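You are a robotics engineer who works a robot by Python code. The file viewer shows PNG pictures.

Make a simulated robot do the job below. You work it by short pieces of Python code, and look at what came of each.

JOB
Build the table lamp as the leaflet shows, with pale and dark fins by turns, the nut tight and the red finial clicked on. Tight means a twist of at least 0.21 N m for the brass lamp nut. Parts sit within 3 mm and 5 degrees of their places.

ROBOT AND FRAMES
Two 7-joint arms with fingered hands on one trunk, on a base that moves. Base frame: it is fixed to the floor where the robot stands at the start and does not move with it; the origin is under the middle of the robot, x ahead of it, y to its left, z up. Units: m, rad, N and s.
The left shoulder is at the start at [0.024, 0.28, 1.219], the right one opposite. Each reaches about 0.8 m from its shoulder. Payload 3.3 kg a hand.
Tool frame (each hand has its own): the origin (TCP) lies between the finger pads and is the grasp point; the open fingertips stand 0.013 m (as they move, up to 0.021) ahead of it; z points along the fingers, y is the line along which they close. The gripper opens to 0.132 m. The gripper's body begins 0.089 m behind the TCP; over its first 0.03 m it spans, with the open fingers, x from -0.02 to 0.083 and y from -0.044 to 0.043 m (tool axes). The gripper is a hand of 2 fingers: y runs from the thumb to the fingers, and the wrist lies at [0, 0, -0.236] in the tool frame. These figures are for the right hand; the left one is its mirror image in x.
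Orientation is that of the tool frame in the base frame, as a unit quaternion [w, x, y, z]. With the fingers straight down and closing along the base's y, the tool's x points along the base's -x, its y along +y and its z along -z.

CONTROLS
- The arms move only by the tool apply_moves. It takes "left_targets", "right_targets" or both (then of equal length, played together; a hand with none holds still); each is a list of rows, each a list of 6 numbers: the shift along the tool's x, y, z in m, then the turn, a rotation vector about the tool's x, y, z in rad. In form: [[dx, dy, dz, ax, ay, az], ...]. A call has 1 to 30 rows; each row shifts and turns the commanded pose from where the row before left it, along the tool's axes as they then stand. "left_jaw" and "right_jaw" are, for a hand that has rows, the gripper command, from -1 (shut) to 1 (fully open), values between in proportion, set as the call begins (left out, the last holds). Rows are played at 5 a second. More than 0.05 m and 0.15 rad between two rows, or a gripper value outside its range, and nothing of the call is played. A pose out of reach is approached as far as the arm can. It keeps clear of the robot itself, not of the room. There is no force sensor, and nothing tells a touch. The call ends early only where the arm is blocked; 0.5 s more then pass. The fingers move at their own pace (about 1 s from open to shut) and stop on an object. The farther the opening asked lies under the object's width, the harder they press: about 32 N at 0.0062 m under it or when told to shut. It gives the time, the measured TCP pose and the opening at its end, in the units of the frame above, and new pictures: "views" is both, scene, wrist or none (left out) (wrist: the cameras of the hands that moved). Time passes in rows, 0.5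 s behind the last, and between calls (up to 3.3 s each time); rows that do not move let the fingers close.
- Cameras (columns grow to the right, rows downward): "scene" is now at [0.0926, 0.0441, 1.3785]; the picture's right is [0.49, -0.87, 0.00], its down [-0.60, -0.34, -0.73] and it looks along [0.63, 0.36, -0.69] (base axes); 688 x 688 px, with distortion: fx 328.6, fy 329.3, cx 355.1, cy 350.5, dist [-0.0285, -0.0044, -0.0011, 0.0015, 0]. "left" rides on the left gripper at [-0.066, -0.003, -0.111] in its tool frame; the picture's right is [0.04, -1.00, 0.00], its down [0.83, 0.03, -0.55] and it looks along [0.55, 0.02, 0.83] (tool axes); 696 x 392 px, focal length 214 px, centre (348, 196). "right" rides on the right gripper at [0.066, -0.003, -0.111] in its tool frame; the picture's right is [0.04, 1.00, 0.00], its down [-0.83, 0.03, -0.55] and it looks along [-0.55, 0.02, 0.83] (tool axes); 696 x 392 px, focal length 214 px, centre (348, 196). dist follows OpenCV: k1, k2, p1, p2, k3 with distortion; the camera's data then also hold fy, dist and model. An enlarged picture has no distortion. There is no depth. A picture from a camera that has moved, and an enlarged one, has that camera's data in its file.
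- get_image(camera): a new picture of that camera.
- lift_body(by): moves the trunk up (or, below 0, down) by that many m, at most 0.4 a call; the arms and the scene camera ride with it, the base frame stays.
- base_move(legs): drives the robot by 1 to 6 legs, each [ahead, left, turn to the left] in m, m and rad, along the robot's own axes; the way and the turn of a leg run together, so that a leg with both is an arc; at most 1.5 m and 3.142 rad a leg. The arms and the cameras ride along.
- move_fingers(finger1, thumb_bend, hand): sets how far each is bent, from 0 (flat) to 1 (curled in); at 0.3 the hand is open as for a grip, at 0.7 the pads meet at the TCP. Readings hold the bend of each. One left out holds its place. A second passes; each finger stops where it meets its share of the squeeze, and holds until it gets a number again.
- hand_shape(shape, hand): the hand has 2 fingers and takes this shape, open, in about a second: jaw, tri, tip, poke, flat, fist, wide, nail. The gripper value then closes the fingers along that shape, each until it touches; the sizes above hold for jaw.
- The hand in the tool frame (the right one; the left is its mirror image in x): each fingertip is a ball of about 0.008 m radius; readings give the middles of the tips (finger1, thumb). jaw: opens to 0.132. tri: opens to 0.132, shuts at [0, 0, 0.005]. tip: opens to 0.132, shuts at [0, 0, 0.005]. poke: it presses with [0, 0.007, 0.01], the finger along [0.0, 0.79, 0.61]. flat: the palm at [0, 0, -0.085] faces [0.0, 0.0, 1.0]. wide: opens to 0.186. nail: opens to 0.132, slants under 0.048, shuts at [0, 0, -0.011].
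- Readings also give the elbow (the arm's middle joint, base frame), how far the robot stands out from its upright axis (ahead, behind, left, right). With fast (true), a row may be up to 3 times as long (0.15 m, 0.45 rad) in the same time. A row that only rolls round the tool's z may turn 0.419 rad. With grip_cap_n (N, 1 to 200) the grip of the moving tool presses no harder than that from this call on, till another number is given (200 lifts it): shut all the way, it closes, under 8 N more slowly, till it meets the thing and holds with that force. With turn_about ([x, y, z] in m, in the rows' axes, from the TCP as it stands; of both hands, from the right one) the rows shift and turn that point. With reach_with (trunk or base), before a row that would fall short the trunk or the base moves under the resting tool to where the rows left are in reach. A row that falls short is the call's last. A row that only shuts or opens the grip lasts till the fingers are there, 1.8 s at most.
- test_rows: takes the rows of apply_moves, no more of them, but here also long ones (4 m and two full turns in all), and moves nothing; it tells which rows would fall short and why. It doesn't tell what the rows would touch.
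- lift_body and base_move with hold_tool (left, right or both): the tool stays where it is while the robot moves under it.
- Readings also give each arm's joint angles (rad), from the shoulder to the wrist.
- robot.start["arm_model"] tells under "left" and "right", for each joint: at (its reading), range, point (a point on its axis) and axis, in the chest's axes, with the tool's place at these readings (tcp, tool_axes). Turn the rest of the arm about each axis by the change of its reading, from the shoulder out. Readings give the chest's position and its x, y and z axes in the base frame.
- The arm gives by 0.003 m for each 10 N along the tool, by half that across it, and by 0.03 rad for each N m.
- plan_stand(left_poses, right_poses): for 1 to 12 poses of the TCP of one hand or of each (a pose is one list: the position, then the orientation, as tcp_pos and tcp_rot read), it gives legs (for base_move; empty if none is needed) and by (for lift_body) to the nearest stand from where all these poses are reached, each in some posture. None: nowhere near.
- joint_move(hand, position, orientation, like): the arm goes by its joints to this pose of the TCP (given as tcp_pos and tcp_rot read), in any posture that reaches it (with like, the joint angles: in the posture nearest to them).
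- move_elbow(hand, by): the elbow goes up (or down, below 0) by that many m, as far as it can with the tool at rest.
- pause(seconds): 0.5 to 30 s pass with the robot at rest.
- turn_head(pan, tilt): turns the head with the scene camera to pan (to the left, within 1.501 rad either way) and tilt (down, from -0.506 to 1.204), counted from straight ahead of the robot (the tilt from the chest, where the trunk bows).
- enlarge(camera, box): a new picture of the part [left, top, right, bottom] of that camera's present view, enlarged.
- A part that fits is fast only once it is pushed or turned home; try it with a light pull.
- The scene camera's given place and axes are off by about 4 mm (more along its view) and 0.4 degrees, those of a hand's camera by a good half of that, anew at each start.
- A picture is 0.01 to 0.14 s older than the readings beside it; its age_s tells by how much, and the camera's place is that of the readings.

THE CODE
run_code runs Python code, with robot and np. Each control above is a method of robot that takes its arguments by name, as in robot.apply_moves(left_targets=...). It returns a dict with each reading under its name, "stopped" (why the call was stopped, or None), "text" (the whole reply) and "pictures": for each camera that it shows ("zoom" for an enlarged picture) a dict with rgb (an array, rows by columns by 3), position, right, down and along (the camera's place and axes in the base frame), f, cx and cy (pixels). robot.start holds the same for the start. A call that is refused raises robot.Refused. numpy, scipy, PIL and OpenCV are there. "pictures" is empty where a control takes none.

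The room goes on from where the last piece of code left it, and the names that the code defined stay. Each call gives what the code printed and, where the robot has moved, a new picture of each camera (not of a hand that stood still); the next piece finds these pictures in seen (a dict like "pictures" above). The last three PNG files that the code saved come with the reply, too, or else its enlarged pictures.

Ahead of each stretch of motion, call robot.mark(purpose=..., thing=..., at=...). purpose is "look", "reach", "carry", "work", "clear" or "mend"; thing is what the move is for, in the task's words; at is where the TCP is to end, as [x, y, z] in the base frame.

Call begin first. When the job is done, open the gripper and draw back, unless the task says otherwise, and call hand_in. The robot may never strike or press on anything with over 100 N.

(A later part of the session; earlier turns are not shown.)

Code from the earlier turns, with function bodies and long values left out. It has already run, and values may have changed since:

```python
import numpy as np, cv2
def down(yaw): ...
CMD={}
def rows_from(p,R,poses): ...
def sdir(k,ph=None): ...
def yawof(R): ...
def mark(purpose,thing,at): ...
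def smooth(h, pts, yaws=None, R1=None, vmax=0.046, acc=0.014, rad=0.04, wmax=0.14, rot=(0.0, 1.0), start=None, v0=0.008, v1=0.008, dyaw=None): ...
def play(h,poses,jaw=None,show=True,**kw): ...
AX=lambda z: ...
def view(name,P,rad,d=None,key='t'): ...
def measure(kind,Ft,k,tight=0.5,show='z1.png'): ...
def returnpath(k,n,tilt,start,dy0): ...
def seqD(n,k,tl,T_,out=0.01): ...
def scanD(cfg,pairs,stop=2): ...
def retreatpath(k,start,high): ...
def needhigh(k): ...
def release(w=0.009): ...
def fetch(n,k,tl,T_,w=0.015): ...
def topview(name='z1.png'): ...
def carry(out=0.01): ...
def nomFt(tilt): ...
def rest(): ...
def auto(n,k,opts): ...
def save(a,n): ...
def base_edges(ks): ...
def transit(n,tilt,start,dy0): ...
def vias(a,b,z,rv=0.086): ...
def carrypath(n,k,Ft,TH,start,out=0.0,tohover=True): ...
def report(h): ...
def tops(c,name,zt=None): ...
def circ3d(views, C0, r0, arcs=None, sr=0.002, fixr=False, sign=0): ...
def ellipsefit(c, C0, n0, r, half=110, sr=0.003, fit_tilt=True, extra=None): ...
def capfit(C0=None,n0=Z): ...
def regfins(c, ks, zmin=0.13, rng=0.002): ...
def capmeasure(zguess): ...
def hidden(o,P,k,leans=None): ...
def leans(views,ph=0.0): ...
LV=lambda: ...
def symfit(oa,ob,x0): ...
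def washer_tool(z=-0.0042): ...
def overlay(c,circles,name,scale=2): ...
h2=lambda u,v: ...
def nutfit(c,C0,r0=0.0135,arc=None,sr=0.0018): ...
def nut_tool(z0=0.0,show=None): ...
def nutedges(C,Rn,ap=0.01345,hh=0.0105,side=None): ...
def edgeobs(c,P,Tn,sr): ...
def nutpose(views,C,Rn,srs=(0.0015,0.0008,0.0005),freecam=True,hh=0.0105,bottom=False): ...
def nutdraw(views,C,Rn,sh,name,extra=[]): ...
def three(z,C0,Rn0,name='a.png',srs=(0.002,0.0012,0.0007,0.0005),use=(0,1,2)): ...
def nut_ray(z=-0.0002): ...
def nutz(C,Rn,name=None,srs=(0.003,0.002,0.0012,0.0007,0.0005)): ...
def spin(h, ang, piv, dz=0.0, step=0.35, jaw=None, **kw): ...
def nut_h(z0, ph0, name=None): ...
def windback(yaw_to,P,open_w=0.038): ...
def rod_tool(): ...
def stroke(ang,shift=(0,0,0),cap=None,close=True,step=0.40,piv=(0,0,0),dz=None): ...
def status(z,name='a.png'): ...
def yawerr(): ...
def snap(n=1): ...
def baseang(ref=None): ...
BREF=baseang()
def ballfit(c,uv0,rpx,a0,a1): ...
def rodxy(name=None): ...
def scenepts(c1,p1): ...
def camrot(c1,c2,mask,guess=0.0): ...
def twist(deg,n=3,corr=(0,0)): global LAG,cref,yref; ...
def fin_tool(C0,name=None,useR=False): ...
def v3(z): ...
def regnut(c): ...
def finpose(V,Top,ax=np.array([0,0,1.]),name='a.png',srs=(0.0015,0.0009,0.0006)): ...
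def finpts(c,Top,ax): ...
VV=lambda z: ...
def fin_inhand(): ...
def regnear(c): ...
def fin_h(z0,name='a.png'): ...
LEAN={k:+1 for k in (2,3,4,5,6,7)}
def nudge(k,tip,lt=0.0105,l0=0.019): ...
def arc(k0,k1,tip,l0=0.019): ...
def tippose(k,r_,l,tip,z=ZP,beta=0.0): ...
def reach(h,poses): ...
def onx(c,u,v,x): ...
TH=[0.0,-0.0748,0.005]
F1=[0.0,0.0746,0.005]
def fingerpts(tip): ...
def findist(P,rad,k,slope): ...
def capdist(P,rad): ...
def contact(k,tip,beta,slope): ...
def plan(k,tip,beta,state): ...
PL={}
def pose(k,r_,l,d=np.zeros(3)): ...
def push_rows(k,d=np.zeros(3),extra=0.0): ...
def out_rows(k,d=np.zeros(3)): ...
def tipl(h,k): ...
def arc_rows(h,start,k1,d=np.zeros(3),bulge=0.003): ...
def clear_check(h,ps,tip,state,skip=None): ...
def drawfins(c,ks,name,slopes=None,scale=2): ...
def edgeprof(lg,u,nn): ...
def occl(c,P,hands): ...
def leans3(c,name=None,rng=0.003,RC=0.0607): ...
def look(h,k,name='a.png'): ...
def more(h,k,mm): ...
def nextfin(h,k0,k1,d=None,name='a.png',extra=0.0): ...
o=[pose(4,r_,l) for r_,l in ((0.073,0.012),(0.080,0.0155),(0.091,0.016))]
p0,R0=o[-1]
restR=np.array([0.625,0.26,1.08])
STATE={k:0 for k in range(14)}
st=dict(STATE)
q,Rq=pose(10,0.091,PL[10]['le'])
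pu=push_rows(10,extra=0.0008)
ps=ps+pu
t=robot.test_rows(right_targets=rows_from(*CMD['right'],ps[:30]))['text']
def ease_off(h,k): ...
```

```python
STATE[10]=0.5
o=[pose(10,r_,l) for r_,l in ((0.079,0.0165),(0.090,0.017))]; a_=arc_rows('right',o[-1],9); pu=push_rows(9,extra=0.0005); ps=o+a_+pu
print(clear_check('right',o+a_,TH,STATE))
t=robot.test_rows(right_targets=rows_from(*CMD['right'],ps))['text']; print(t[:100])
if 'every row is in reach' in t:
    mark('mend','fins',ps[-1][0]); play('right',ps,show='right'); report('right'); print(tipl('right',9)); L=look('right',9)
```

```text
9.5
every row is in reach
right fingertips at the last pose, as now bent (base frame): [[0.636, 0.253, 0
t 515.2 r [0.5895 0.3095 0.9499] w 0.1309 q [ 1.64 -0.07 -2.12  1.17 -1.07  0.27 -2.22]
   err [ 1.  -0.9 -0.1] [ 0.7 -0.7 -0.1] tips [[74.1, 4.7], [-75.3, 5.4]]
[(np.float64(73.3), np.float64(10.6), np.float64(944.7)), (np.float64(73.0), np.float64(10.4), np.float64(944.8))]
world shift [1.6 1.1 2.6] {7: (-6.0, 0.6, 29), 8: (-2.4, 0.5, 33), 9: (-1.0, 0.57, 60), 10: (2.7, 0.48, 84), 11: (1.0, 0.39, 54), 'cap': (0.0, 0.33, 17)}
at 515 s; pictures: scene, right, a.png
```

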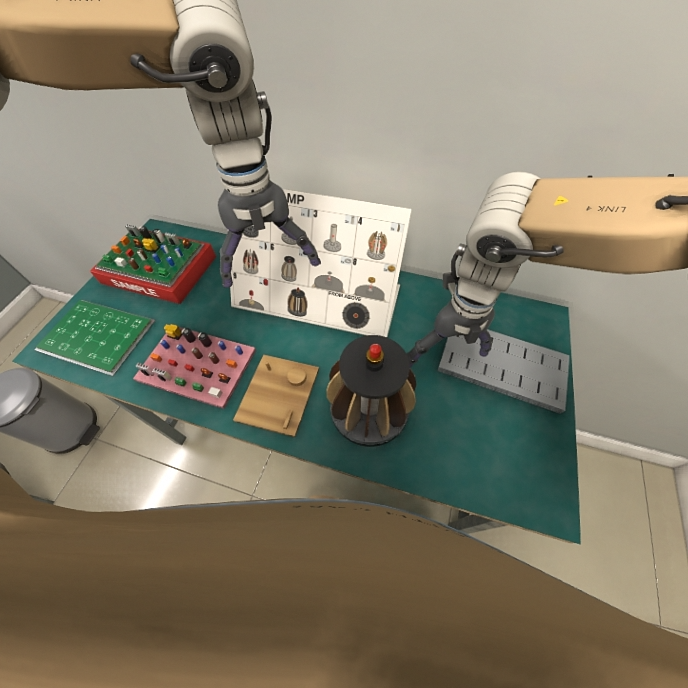

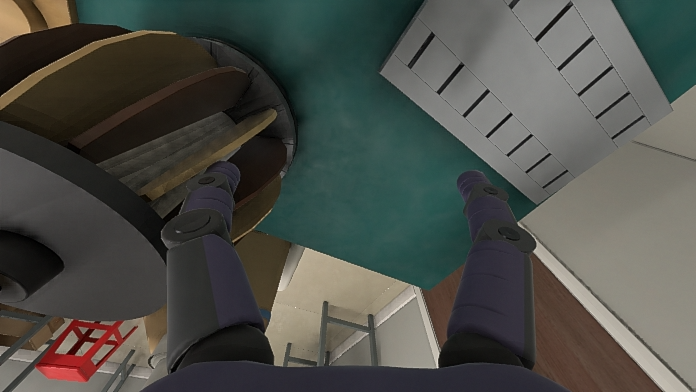

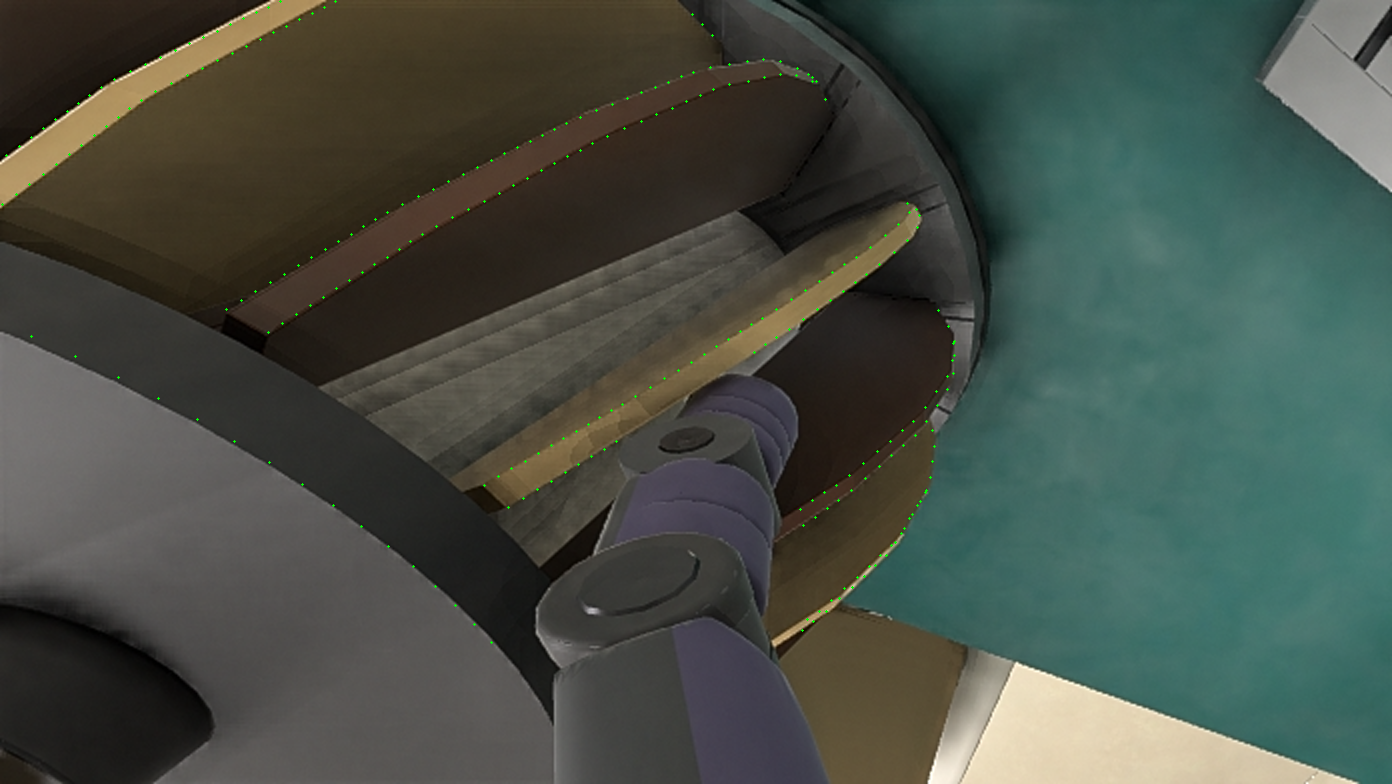

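```python
more('right',9,0.8); L=look('right',9,'b.png')
ease_off('right',9); L=look('right',9)
```

```text
t 515.9 r [0.5881 0.3105 0.9513] w 0.1309 q [ 1.64 -0.07 -2.12  1.16 -1.08  0.27 -2.22]
   err [1.4 0.5 0.4] [-1.1 -0.4  1.3] tips [[74.1, 4.7], [-75.3, 5.4]]
[(np.float64(72.9), np.float64(8.5), np.float64(945.2)), (np.float64(71.1), np.float64(10.4), np.float64(946.2))]
world shift [2.1 2.  2.5] {7: (-6.0, 0.61, 28), 8: (-1.7, 0.5, 33), 9: (-0.7, 0.53, 58), 10: (2.7, 0.49, 84), 11: (1.0, 0.4, 56), 'cap': (0.0, 0.31, 18)}
t 517.6 r [0.5866 0.304  0.9499] w 0.1309 q [ 1.64 -0.04 -2.12  1.21 -1.07  0.25 -2.21]
   err [-0.4  0.5 -0.7] [-0.1 -2.3 -0.1] tips [[74.1, 4.7], [-75.3, 5.4]]
[(np.float64(71.3), np.float64(14.4), np.float64(944.2)), (np.float64(72.9), np.float64(16.8), np.float64(944.8))]
world shift [1.  2.6 2. ] {7: (-6.0, 0.62, 26), 8: (-2.0, 0.47, 31), 9: (-0.3, 0.6, 70), 10: (2.7, 0.45, 85), 11: (1.0, 0.38, 48), 'cap': (0.0, 0.32, 19)}
at 518 s; pictures: scene, right, b.png, a.png
```

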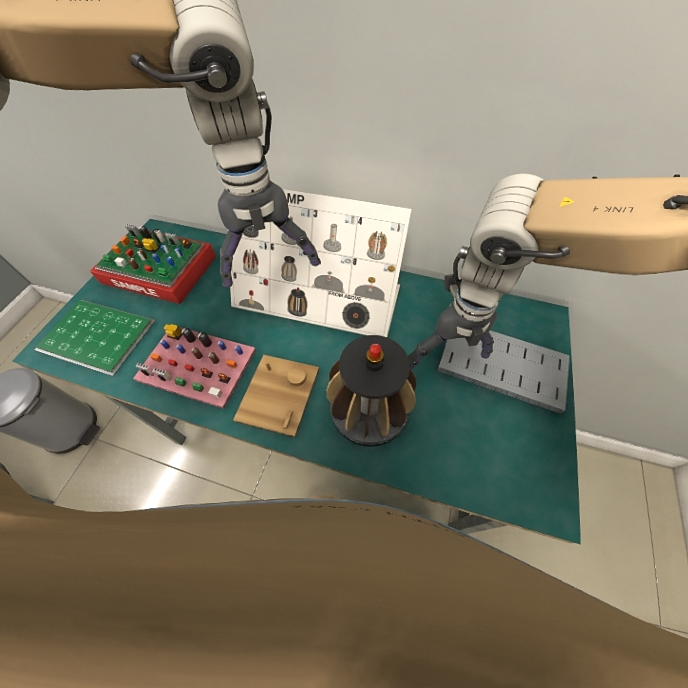

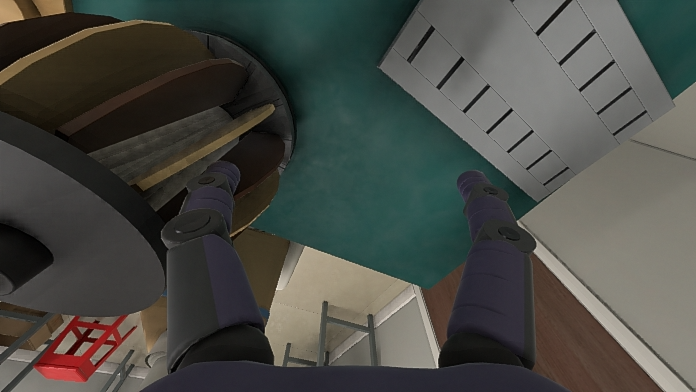

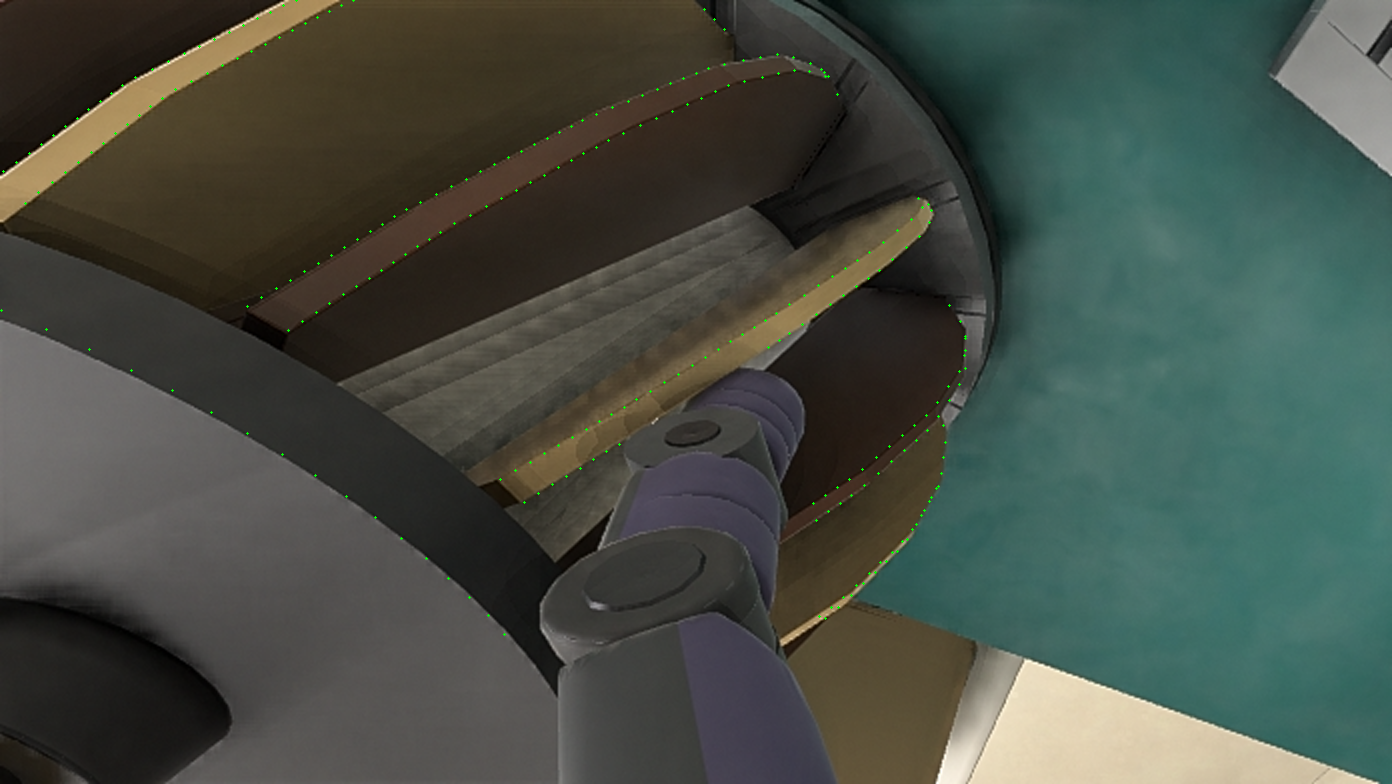

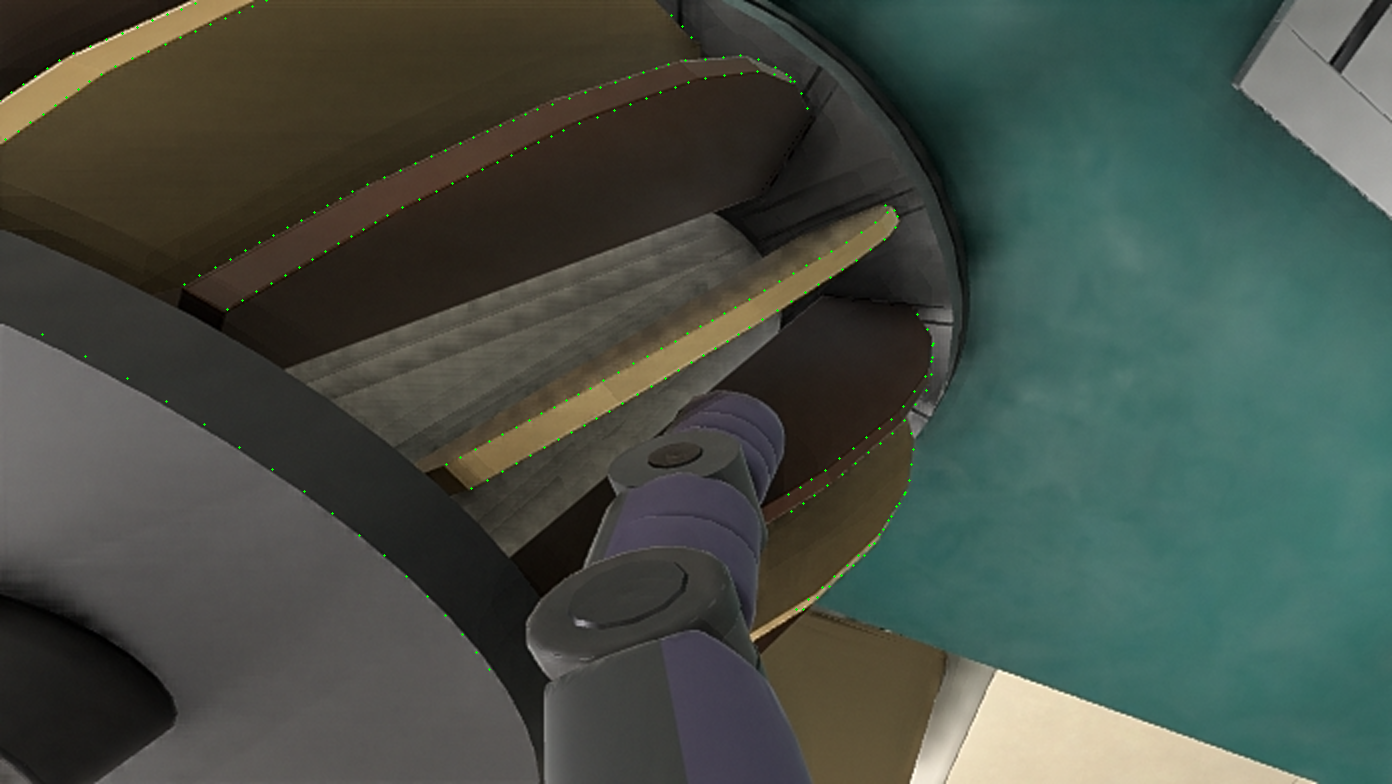

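```python
o=[pose(9,r_,l) for r_,l in ((0.079,0.016),(0.090,0.0165))]; p0,R0=o[-1]; restR=np.array([0.625,0.255,1.085])
ps=o+smooth('right',[p0+[0.012,-0.02,0.06],restR],R1=down(np.radians(140)),start=(p0,R0),rot=(0.35,1.0),v0=0.012,v1=0.008,rad=0.04)
STATE={k:0 for k in range(14)}; print(len(ps),clear_check('right',ps,TH,STATE),clear_check('right',ps,F1,STATE))
t=robot.test_rows(right_targets=rows_from(*CMD['right'],ps))['text']; print(t[:100])
if 'every row is in reach' in t:
    mark('clear','table lamp',restR); play('right',ps,show='right'); report('right')
    leans3(view('right',AX(0.91),0.10),'a.png',rng=0.004)
    leans3(view('left',AX(0.91),0.10),None,rng=0.003)
    c=view('scene',AX(0.92),0.14); leans3(view('scene',AX(0.9),0.115),None,rng=0.003); save(c['rgb'],'c.png')
    fin_h(1.0451,'b.png'); print('nut',nut_h(1.0222,np.radians(16.7)),'base',baseang(BREF))
```

```text
15 6.8 125.4
every row is in reach
right fingertips at the last pose, as now bent (base frame): [[0.577, 0.198, 1
t 521.1 r [0.6253 0.2534 1.0837] w 0.1309 q [ 1.94  0.15 -2.04  1.35 -1.25  0.44 -0.92]
   err [ 1.3 -1.2 -0.1] [ 0.3 -1.6 -1.3] tips [[74.1, 4.7], [-75.3, 5.4]]
world shift [ 2.3 -0.5  2.9] {5: (3.0, 0.53, 36), 6: (0.3, 0.48, 52), 7: (-0.7, 0.5, 60), 8: (0.0, 0.57, 53), 9: (0.3, 0.56, 52), 10: (3.4, 0.47, 63), 11: (1.7, 0.5, 53), 12: (-3.7, 0.43, 27), 'cap': (0.0, 0.35, 87)}
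world shift [-0.5  0.1  1.9] {0: (0.0, 0.5, 57), 1: (-0.7, 0.54, 54), 2: (-2.0, 0.53, 38), 11: (3.0, 0.56, 13), 12: (3.7, 0.49, 50), 13: (0.3, 0.59, 54), 'cap': (0.0, 0.45, 48)}
world shift [-0.2 -0.2  2.8] {0: (-0.7, 0.53, 26), 1: (0.7, 0.45, 52), 2: (0.0, 0.48, 60), 3: (0.0, 0.58, 66), 4: (-0.3, 0.56, 62), 5: (-0.3, 0.59, 65), 6: (-0.7, 0.5, 60), 7: (-1.0, 0.5, 54), 8: (1.0, 0.5, 34), 'cap': (0.0, 0.25, 120)}
top above nut 23.17 foot above nut 2.17 side [0.19 0.19] 3.52 88
nut (np.float64(-10.59), np.float64(20.4), 40) base (-0.02, 0.73)
at 521 s; pictures: scene, right, a.png, c.png, b.png
```

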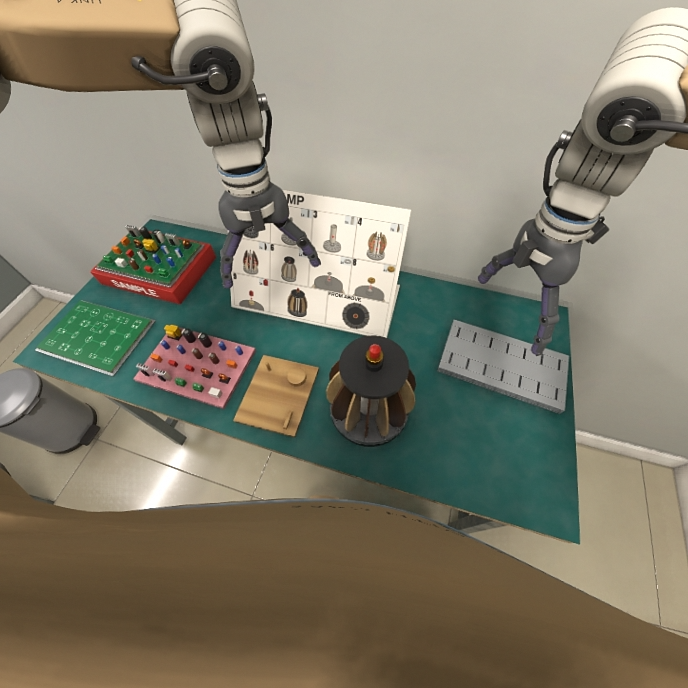

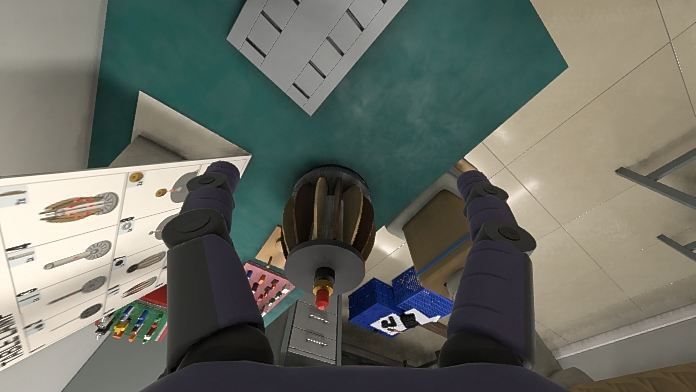

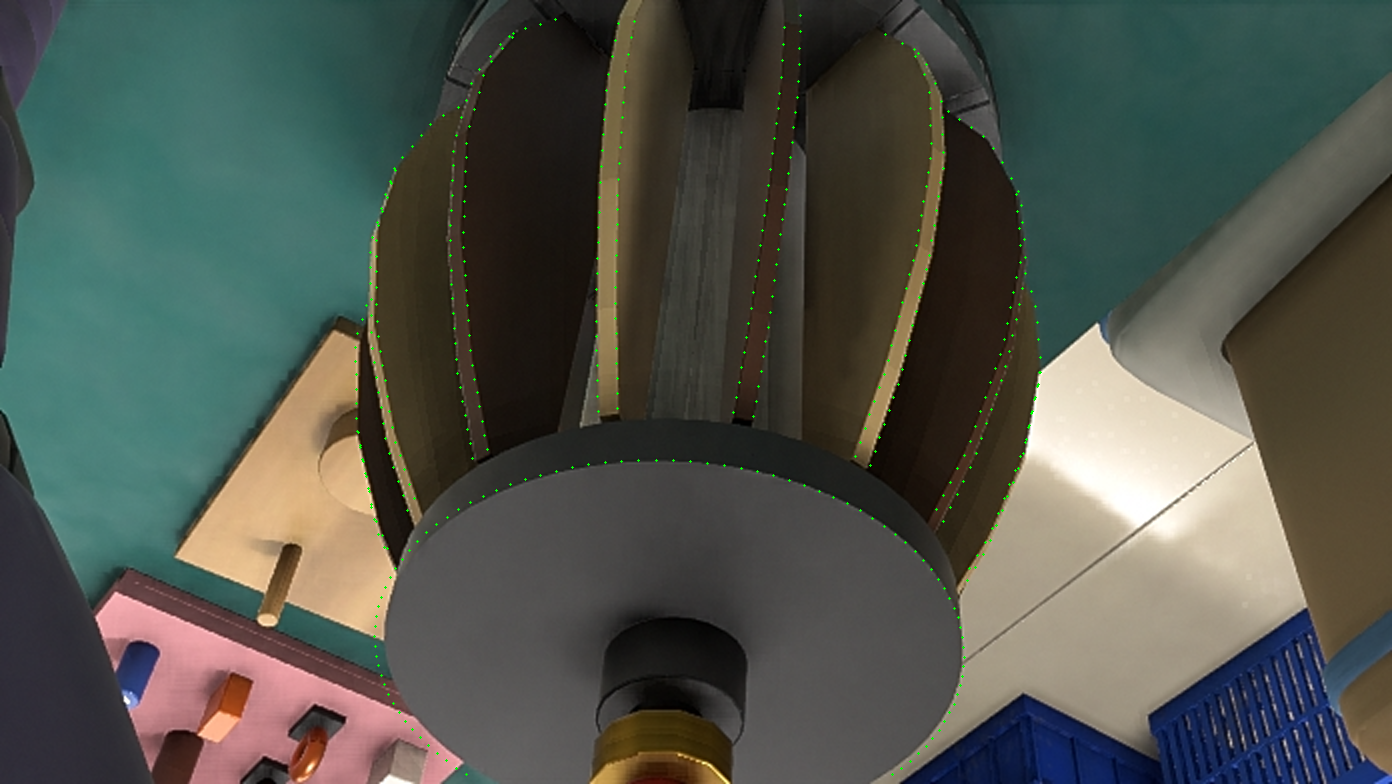

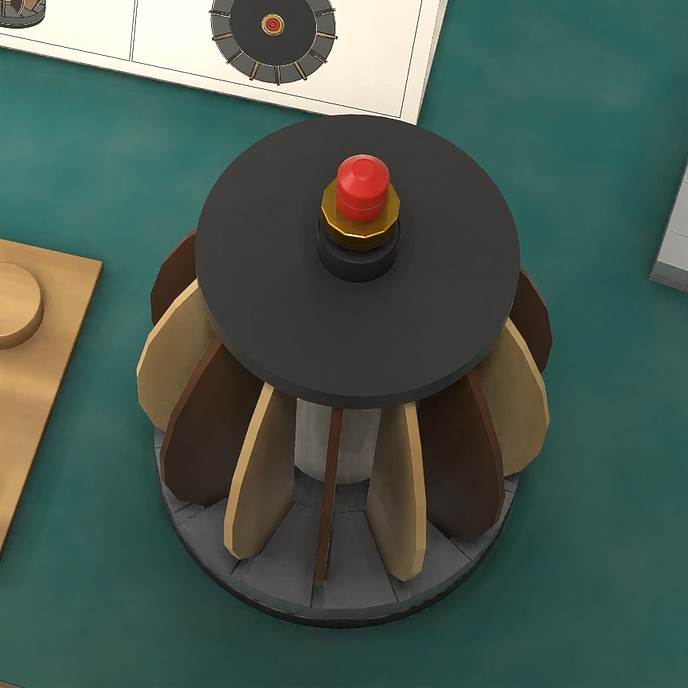

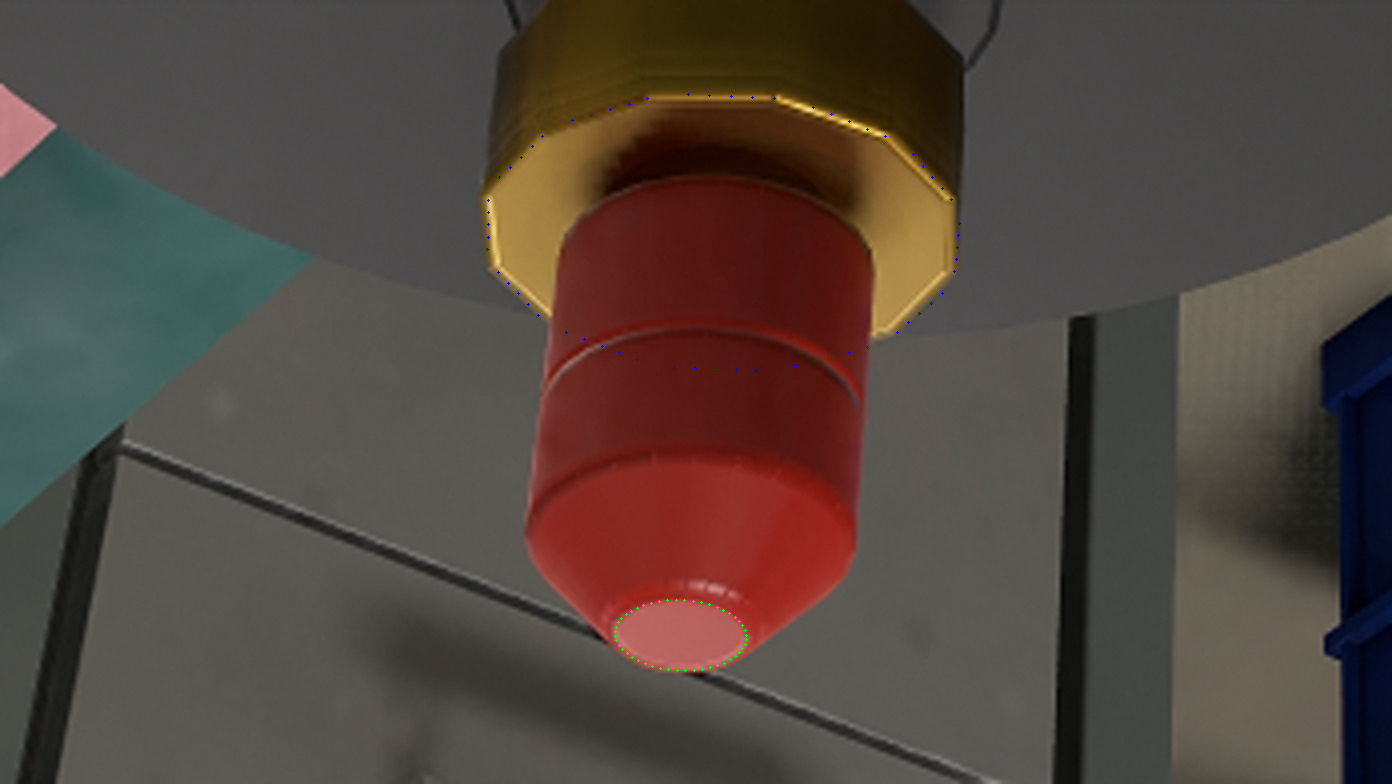

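```python
from PIL import Image
r = robot.get_image(camera="scene")
p = r["pictures"]["scene"]
Image.fromarray(p["rgb"]).save("/tmp/final_scene.png")
r2 = robot.get_image(camera="right")
Image.fromarray(r2["pictures"]["right"]["rgb"]).save("/tmp/final_right.png")
r3 = robot.get_image(camera="left")
Image.fromarray(r3["pictures"]["left"]["rgb"]).save("/tmp/final_left.png")
print(r["text"][:1200])
```

```text
taken
at 521 s; pictures: final_scene.png, final_right.png, final_left.png
```

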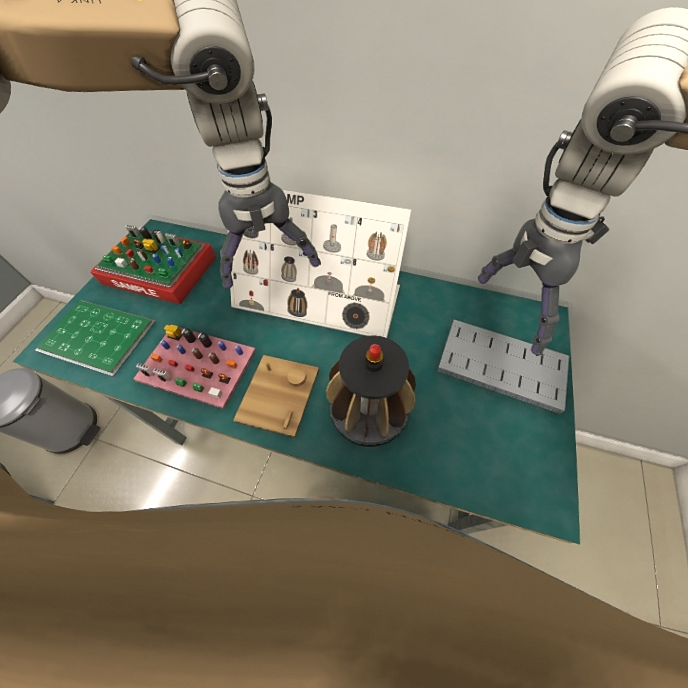

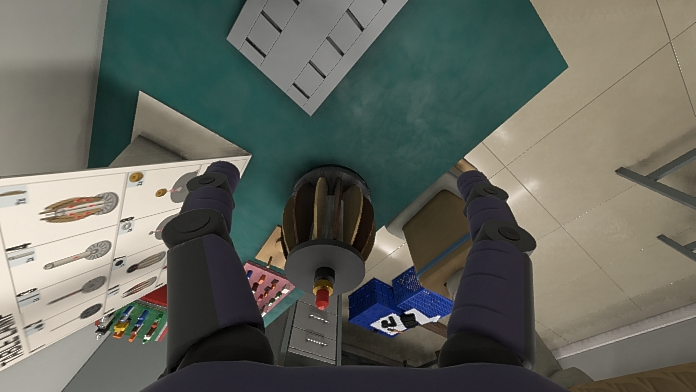

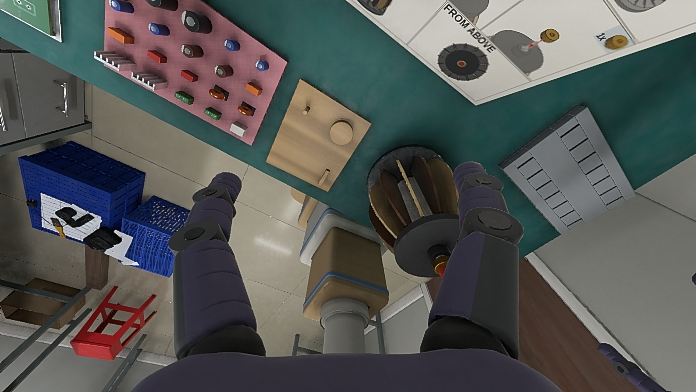

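Request:
hand_in()

```text
Handed in.
```

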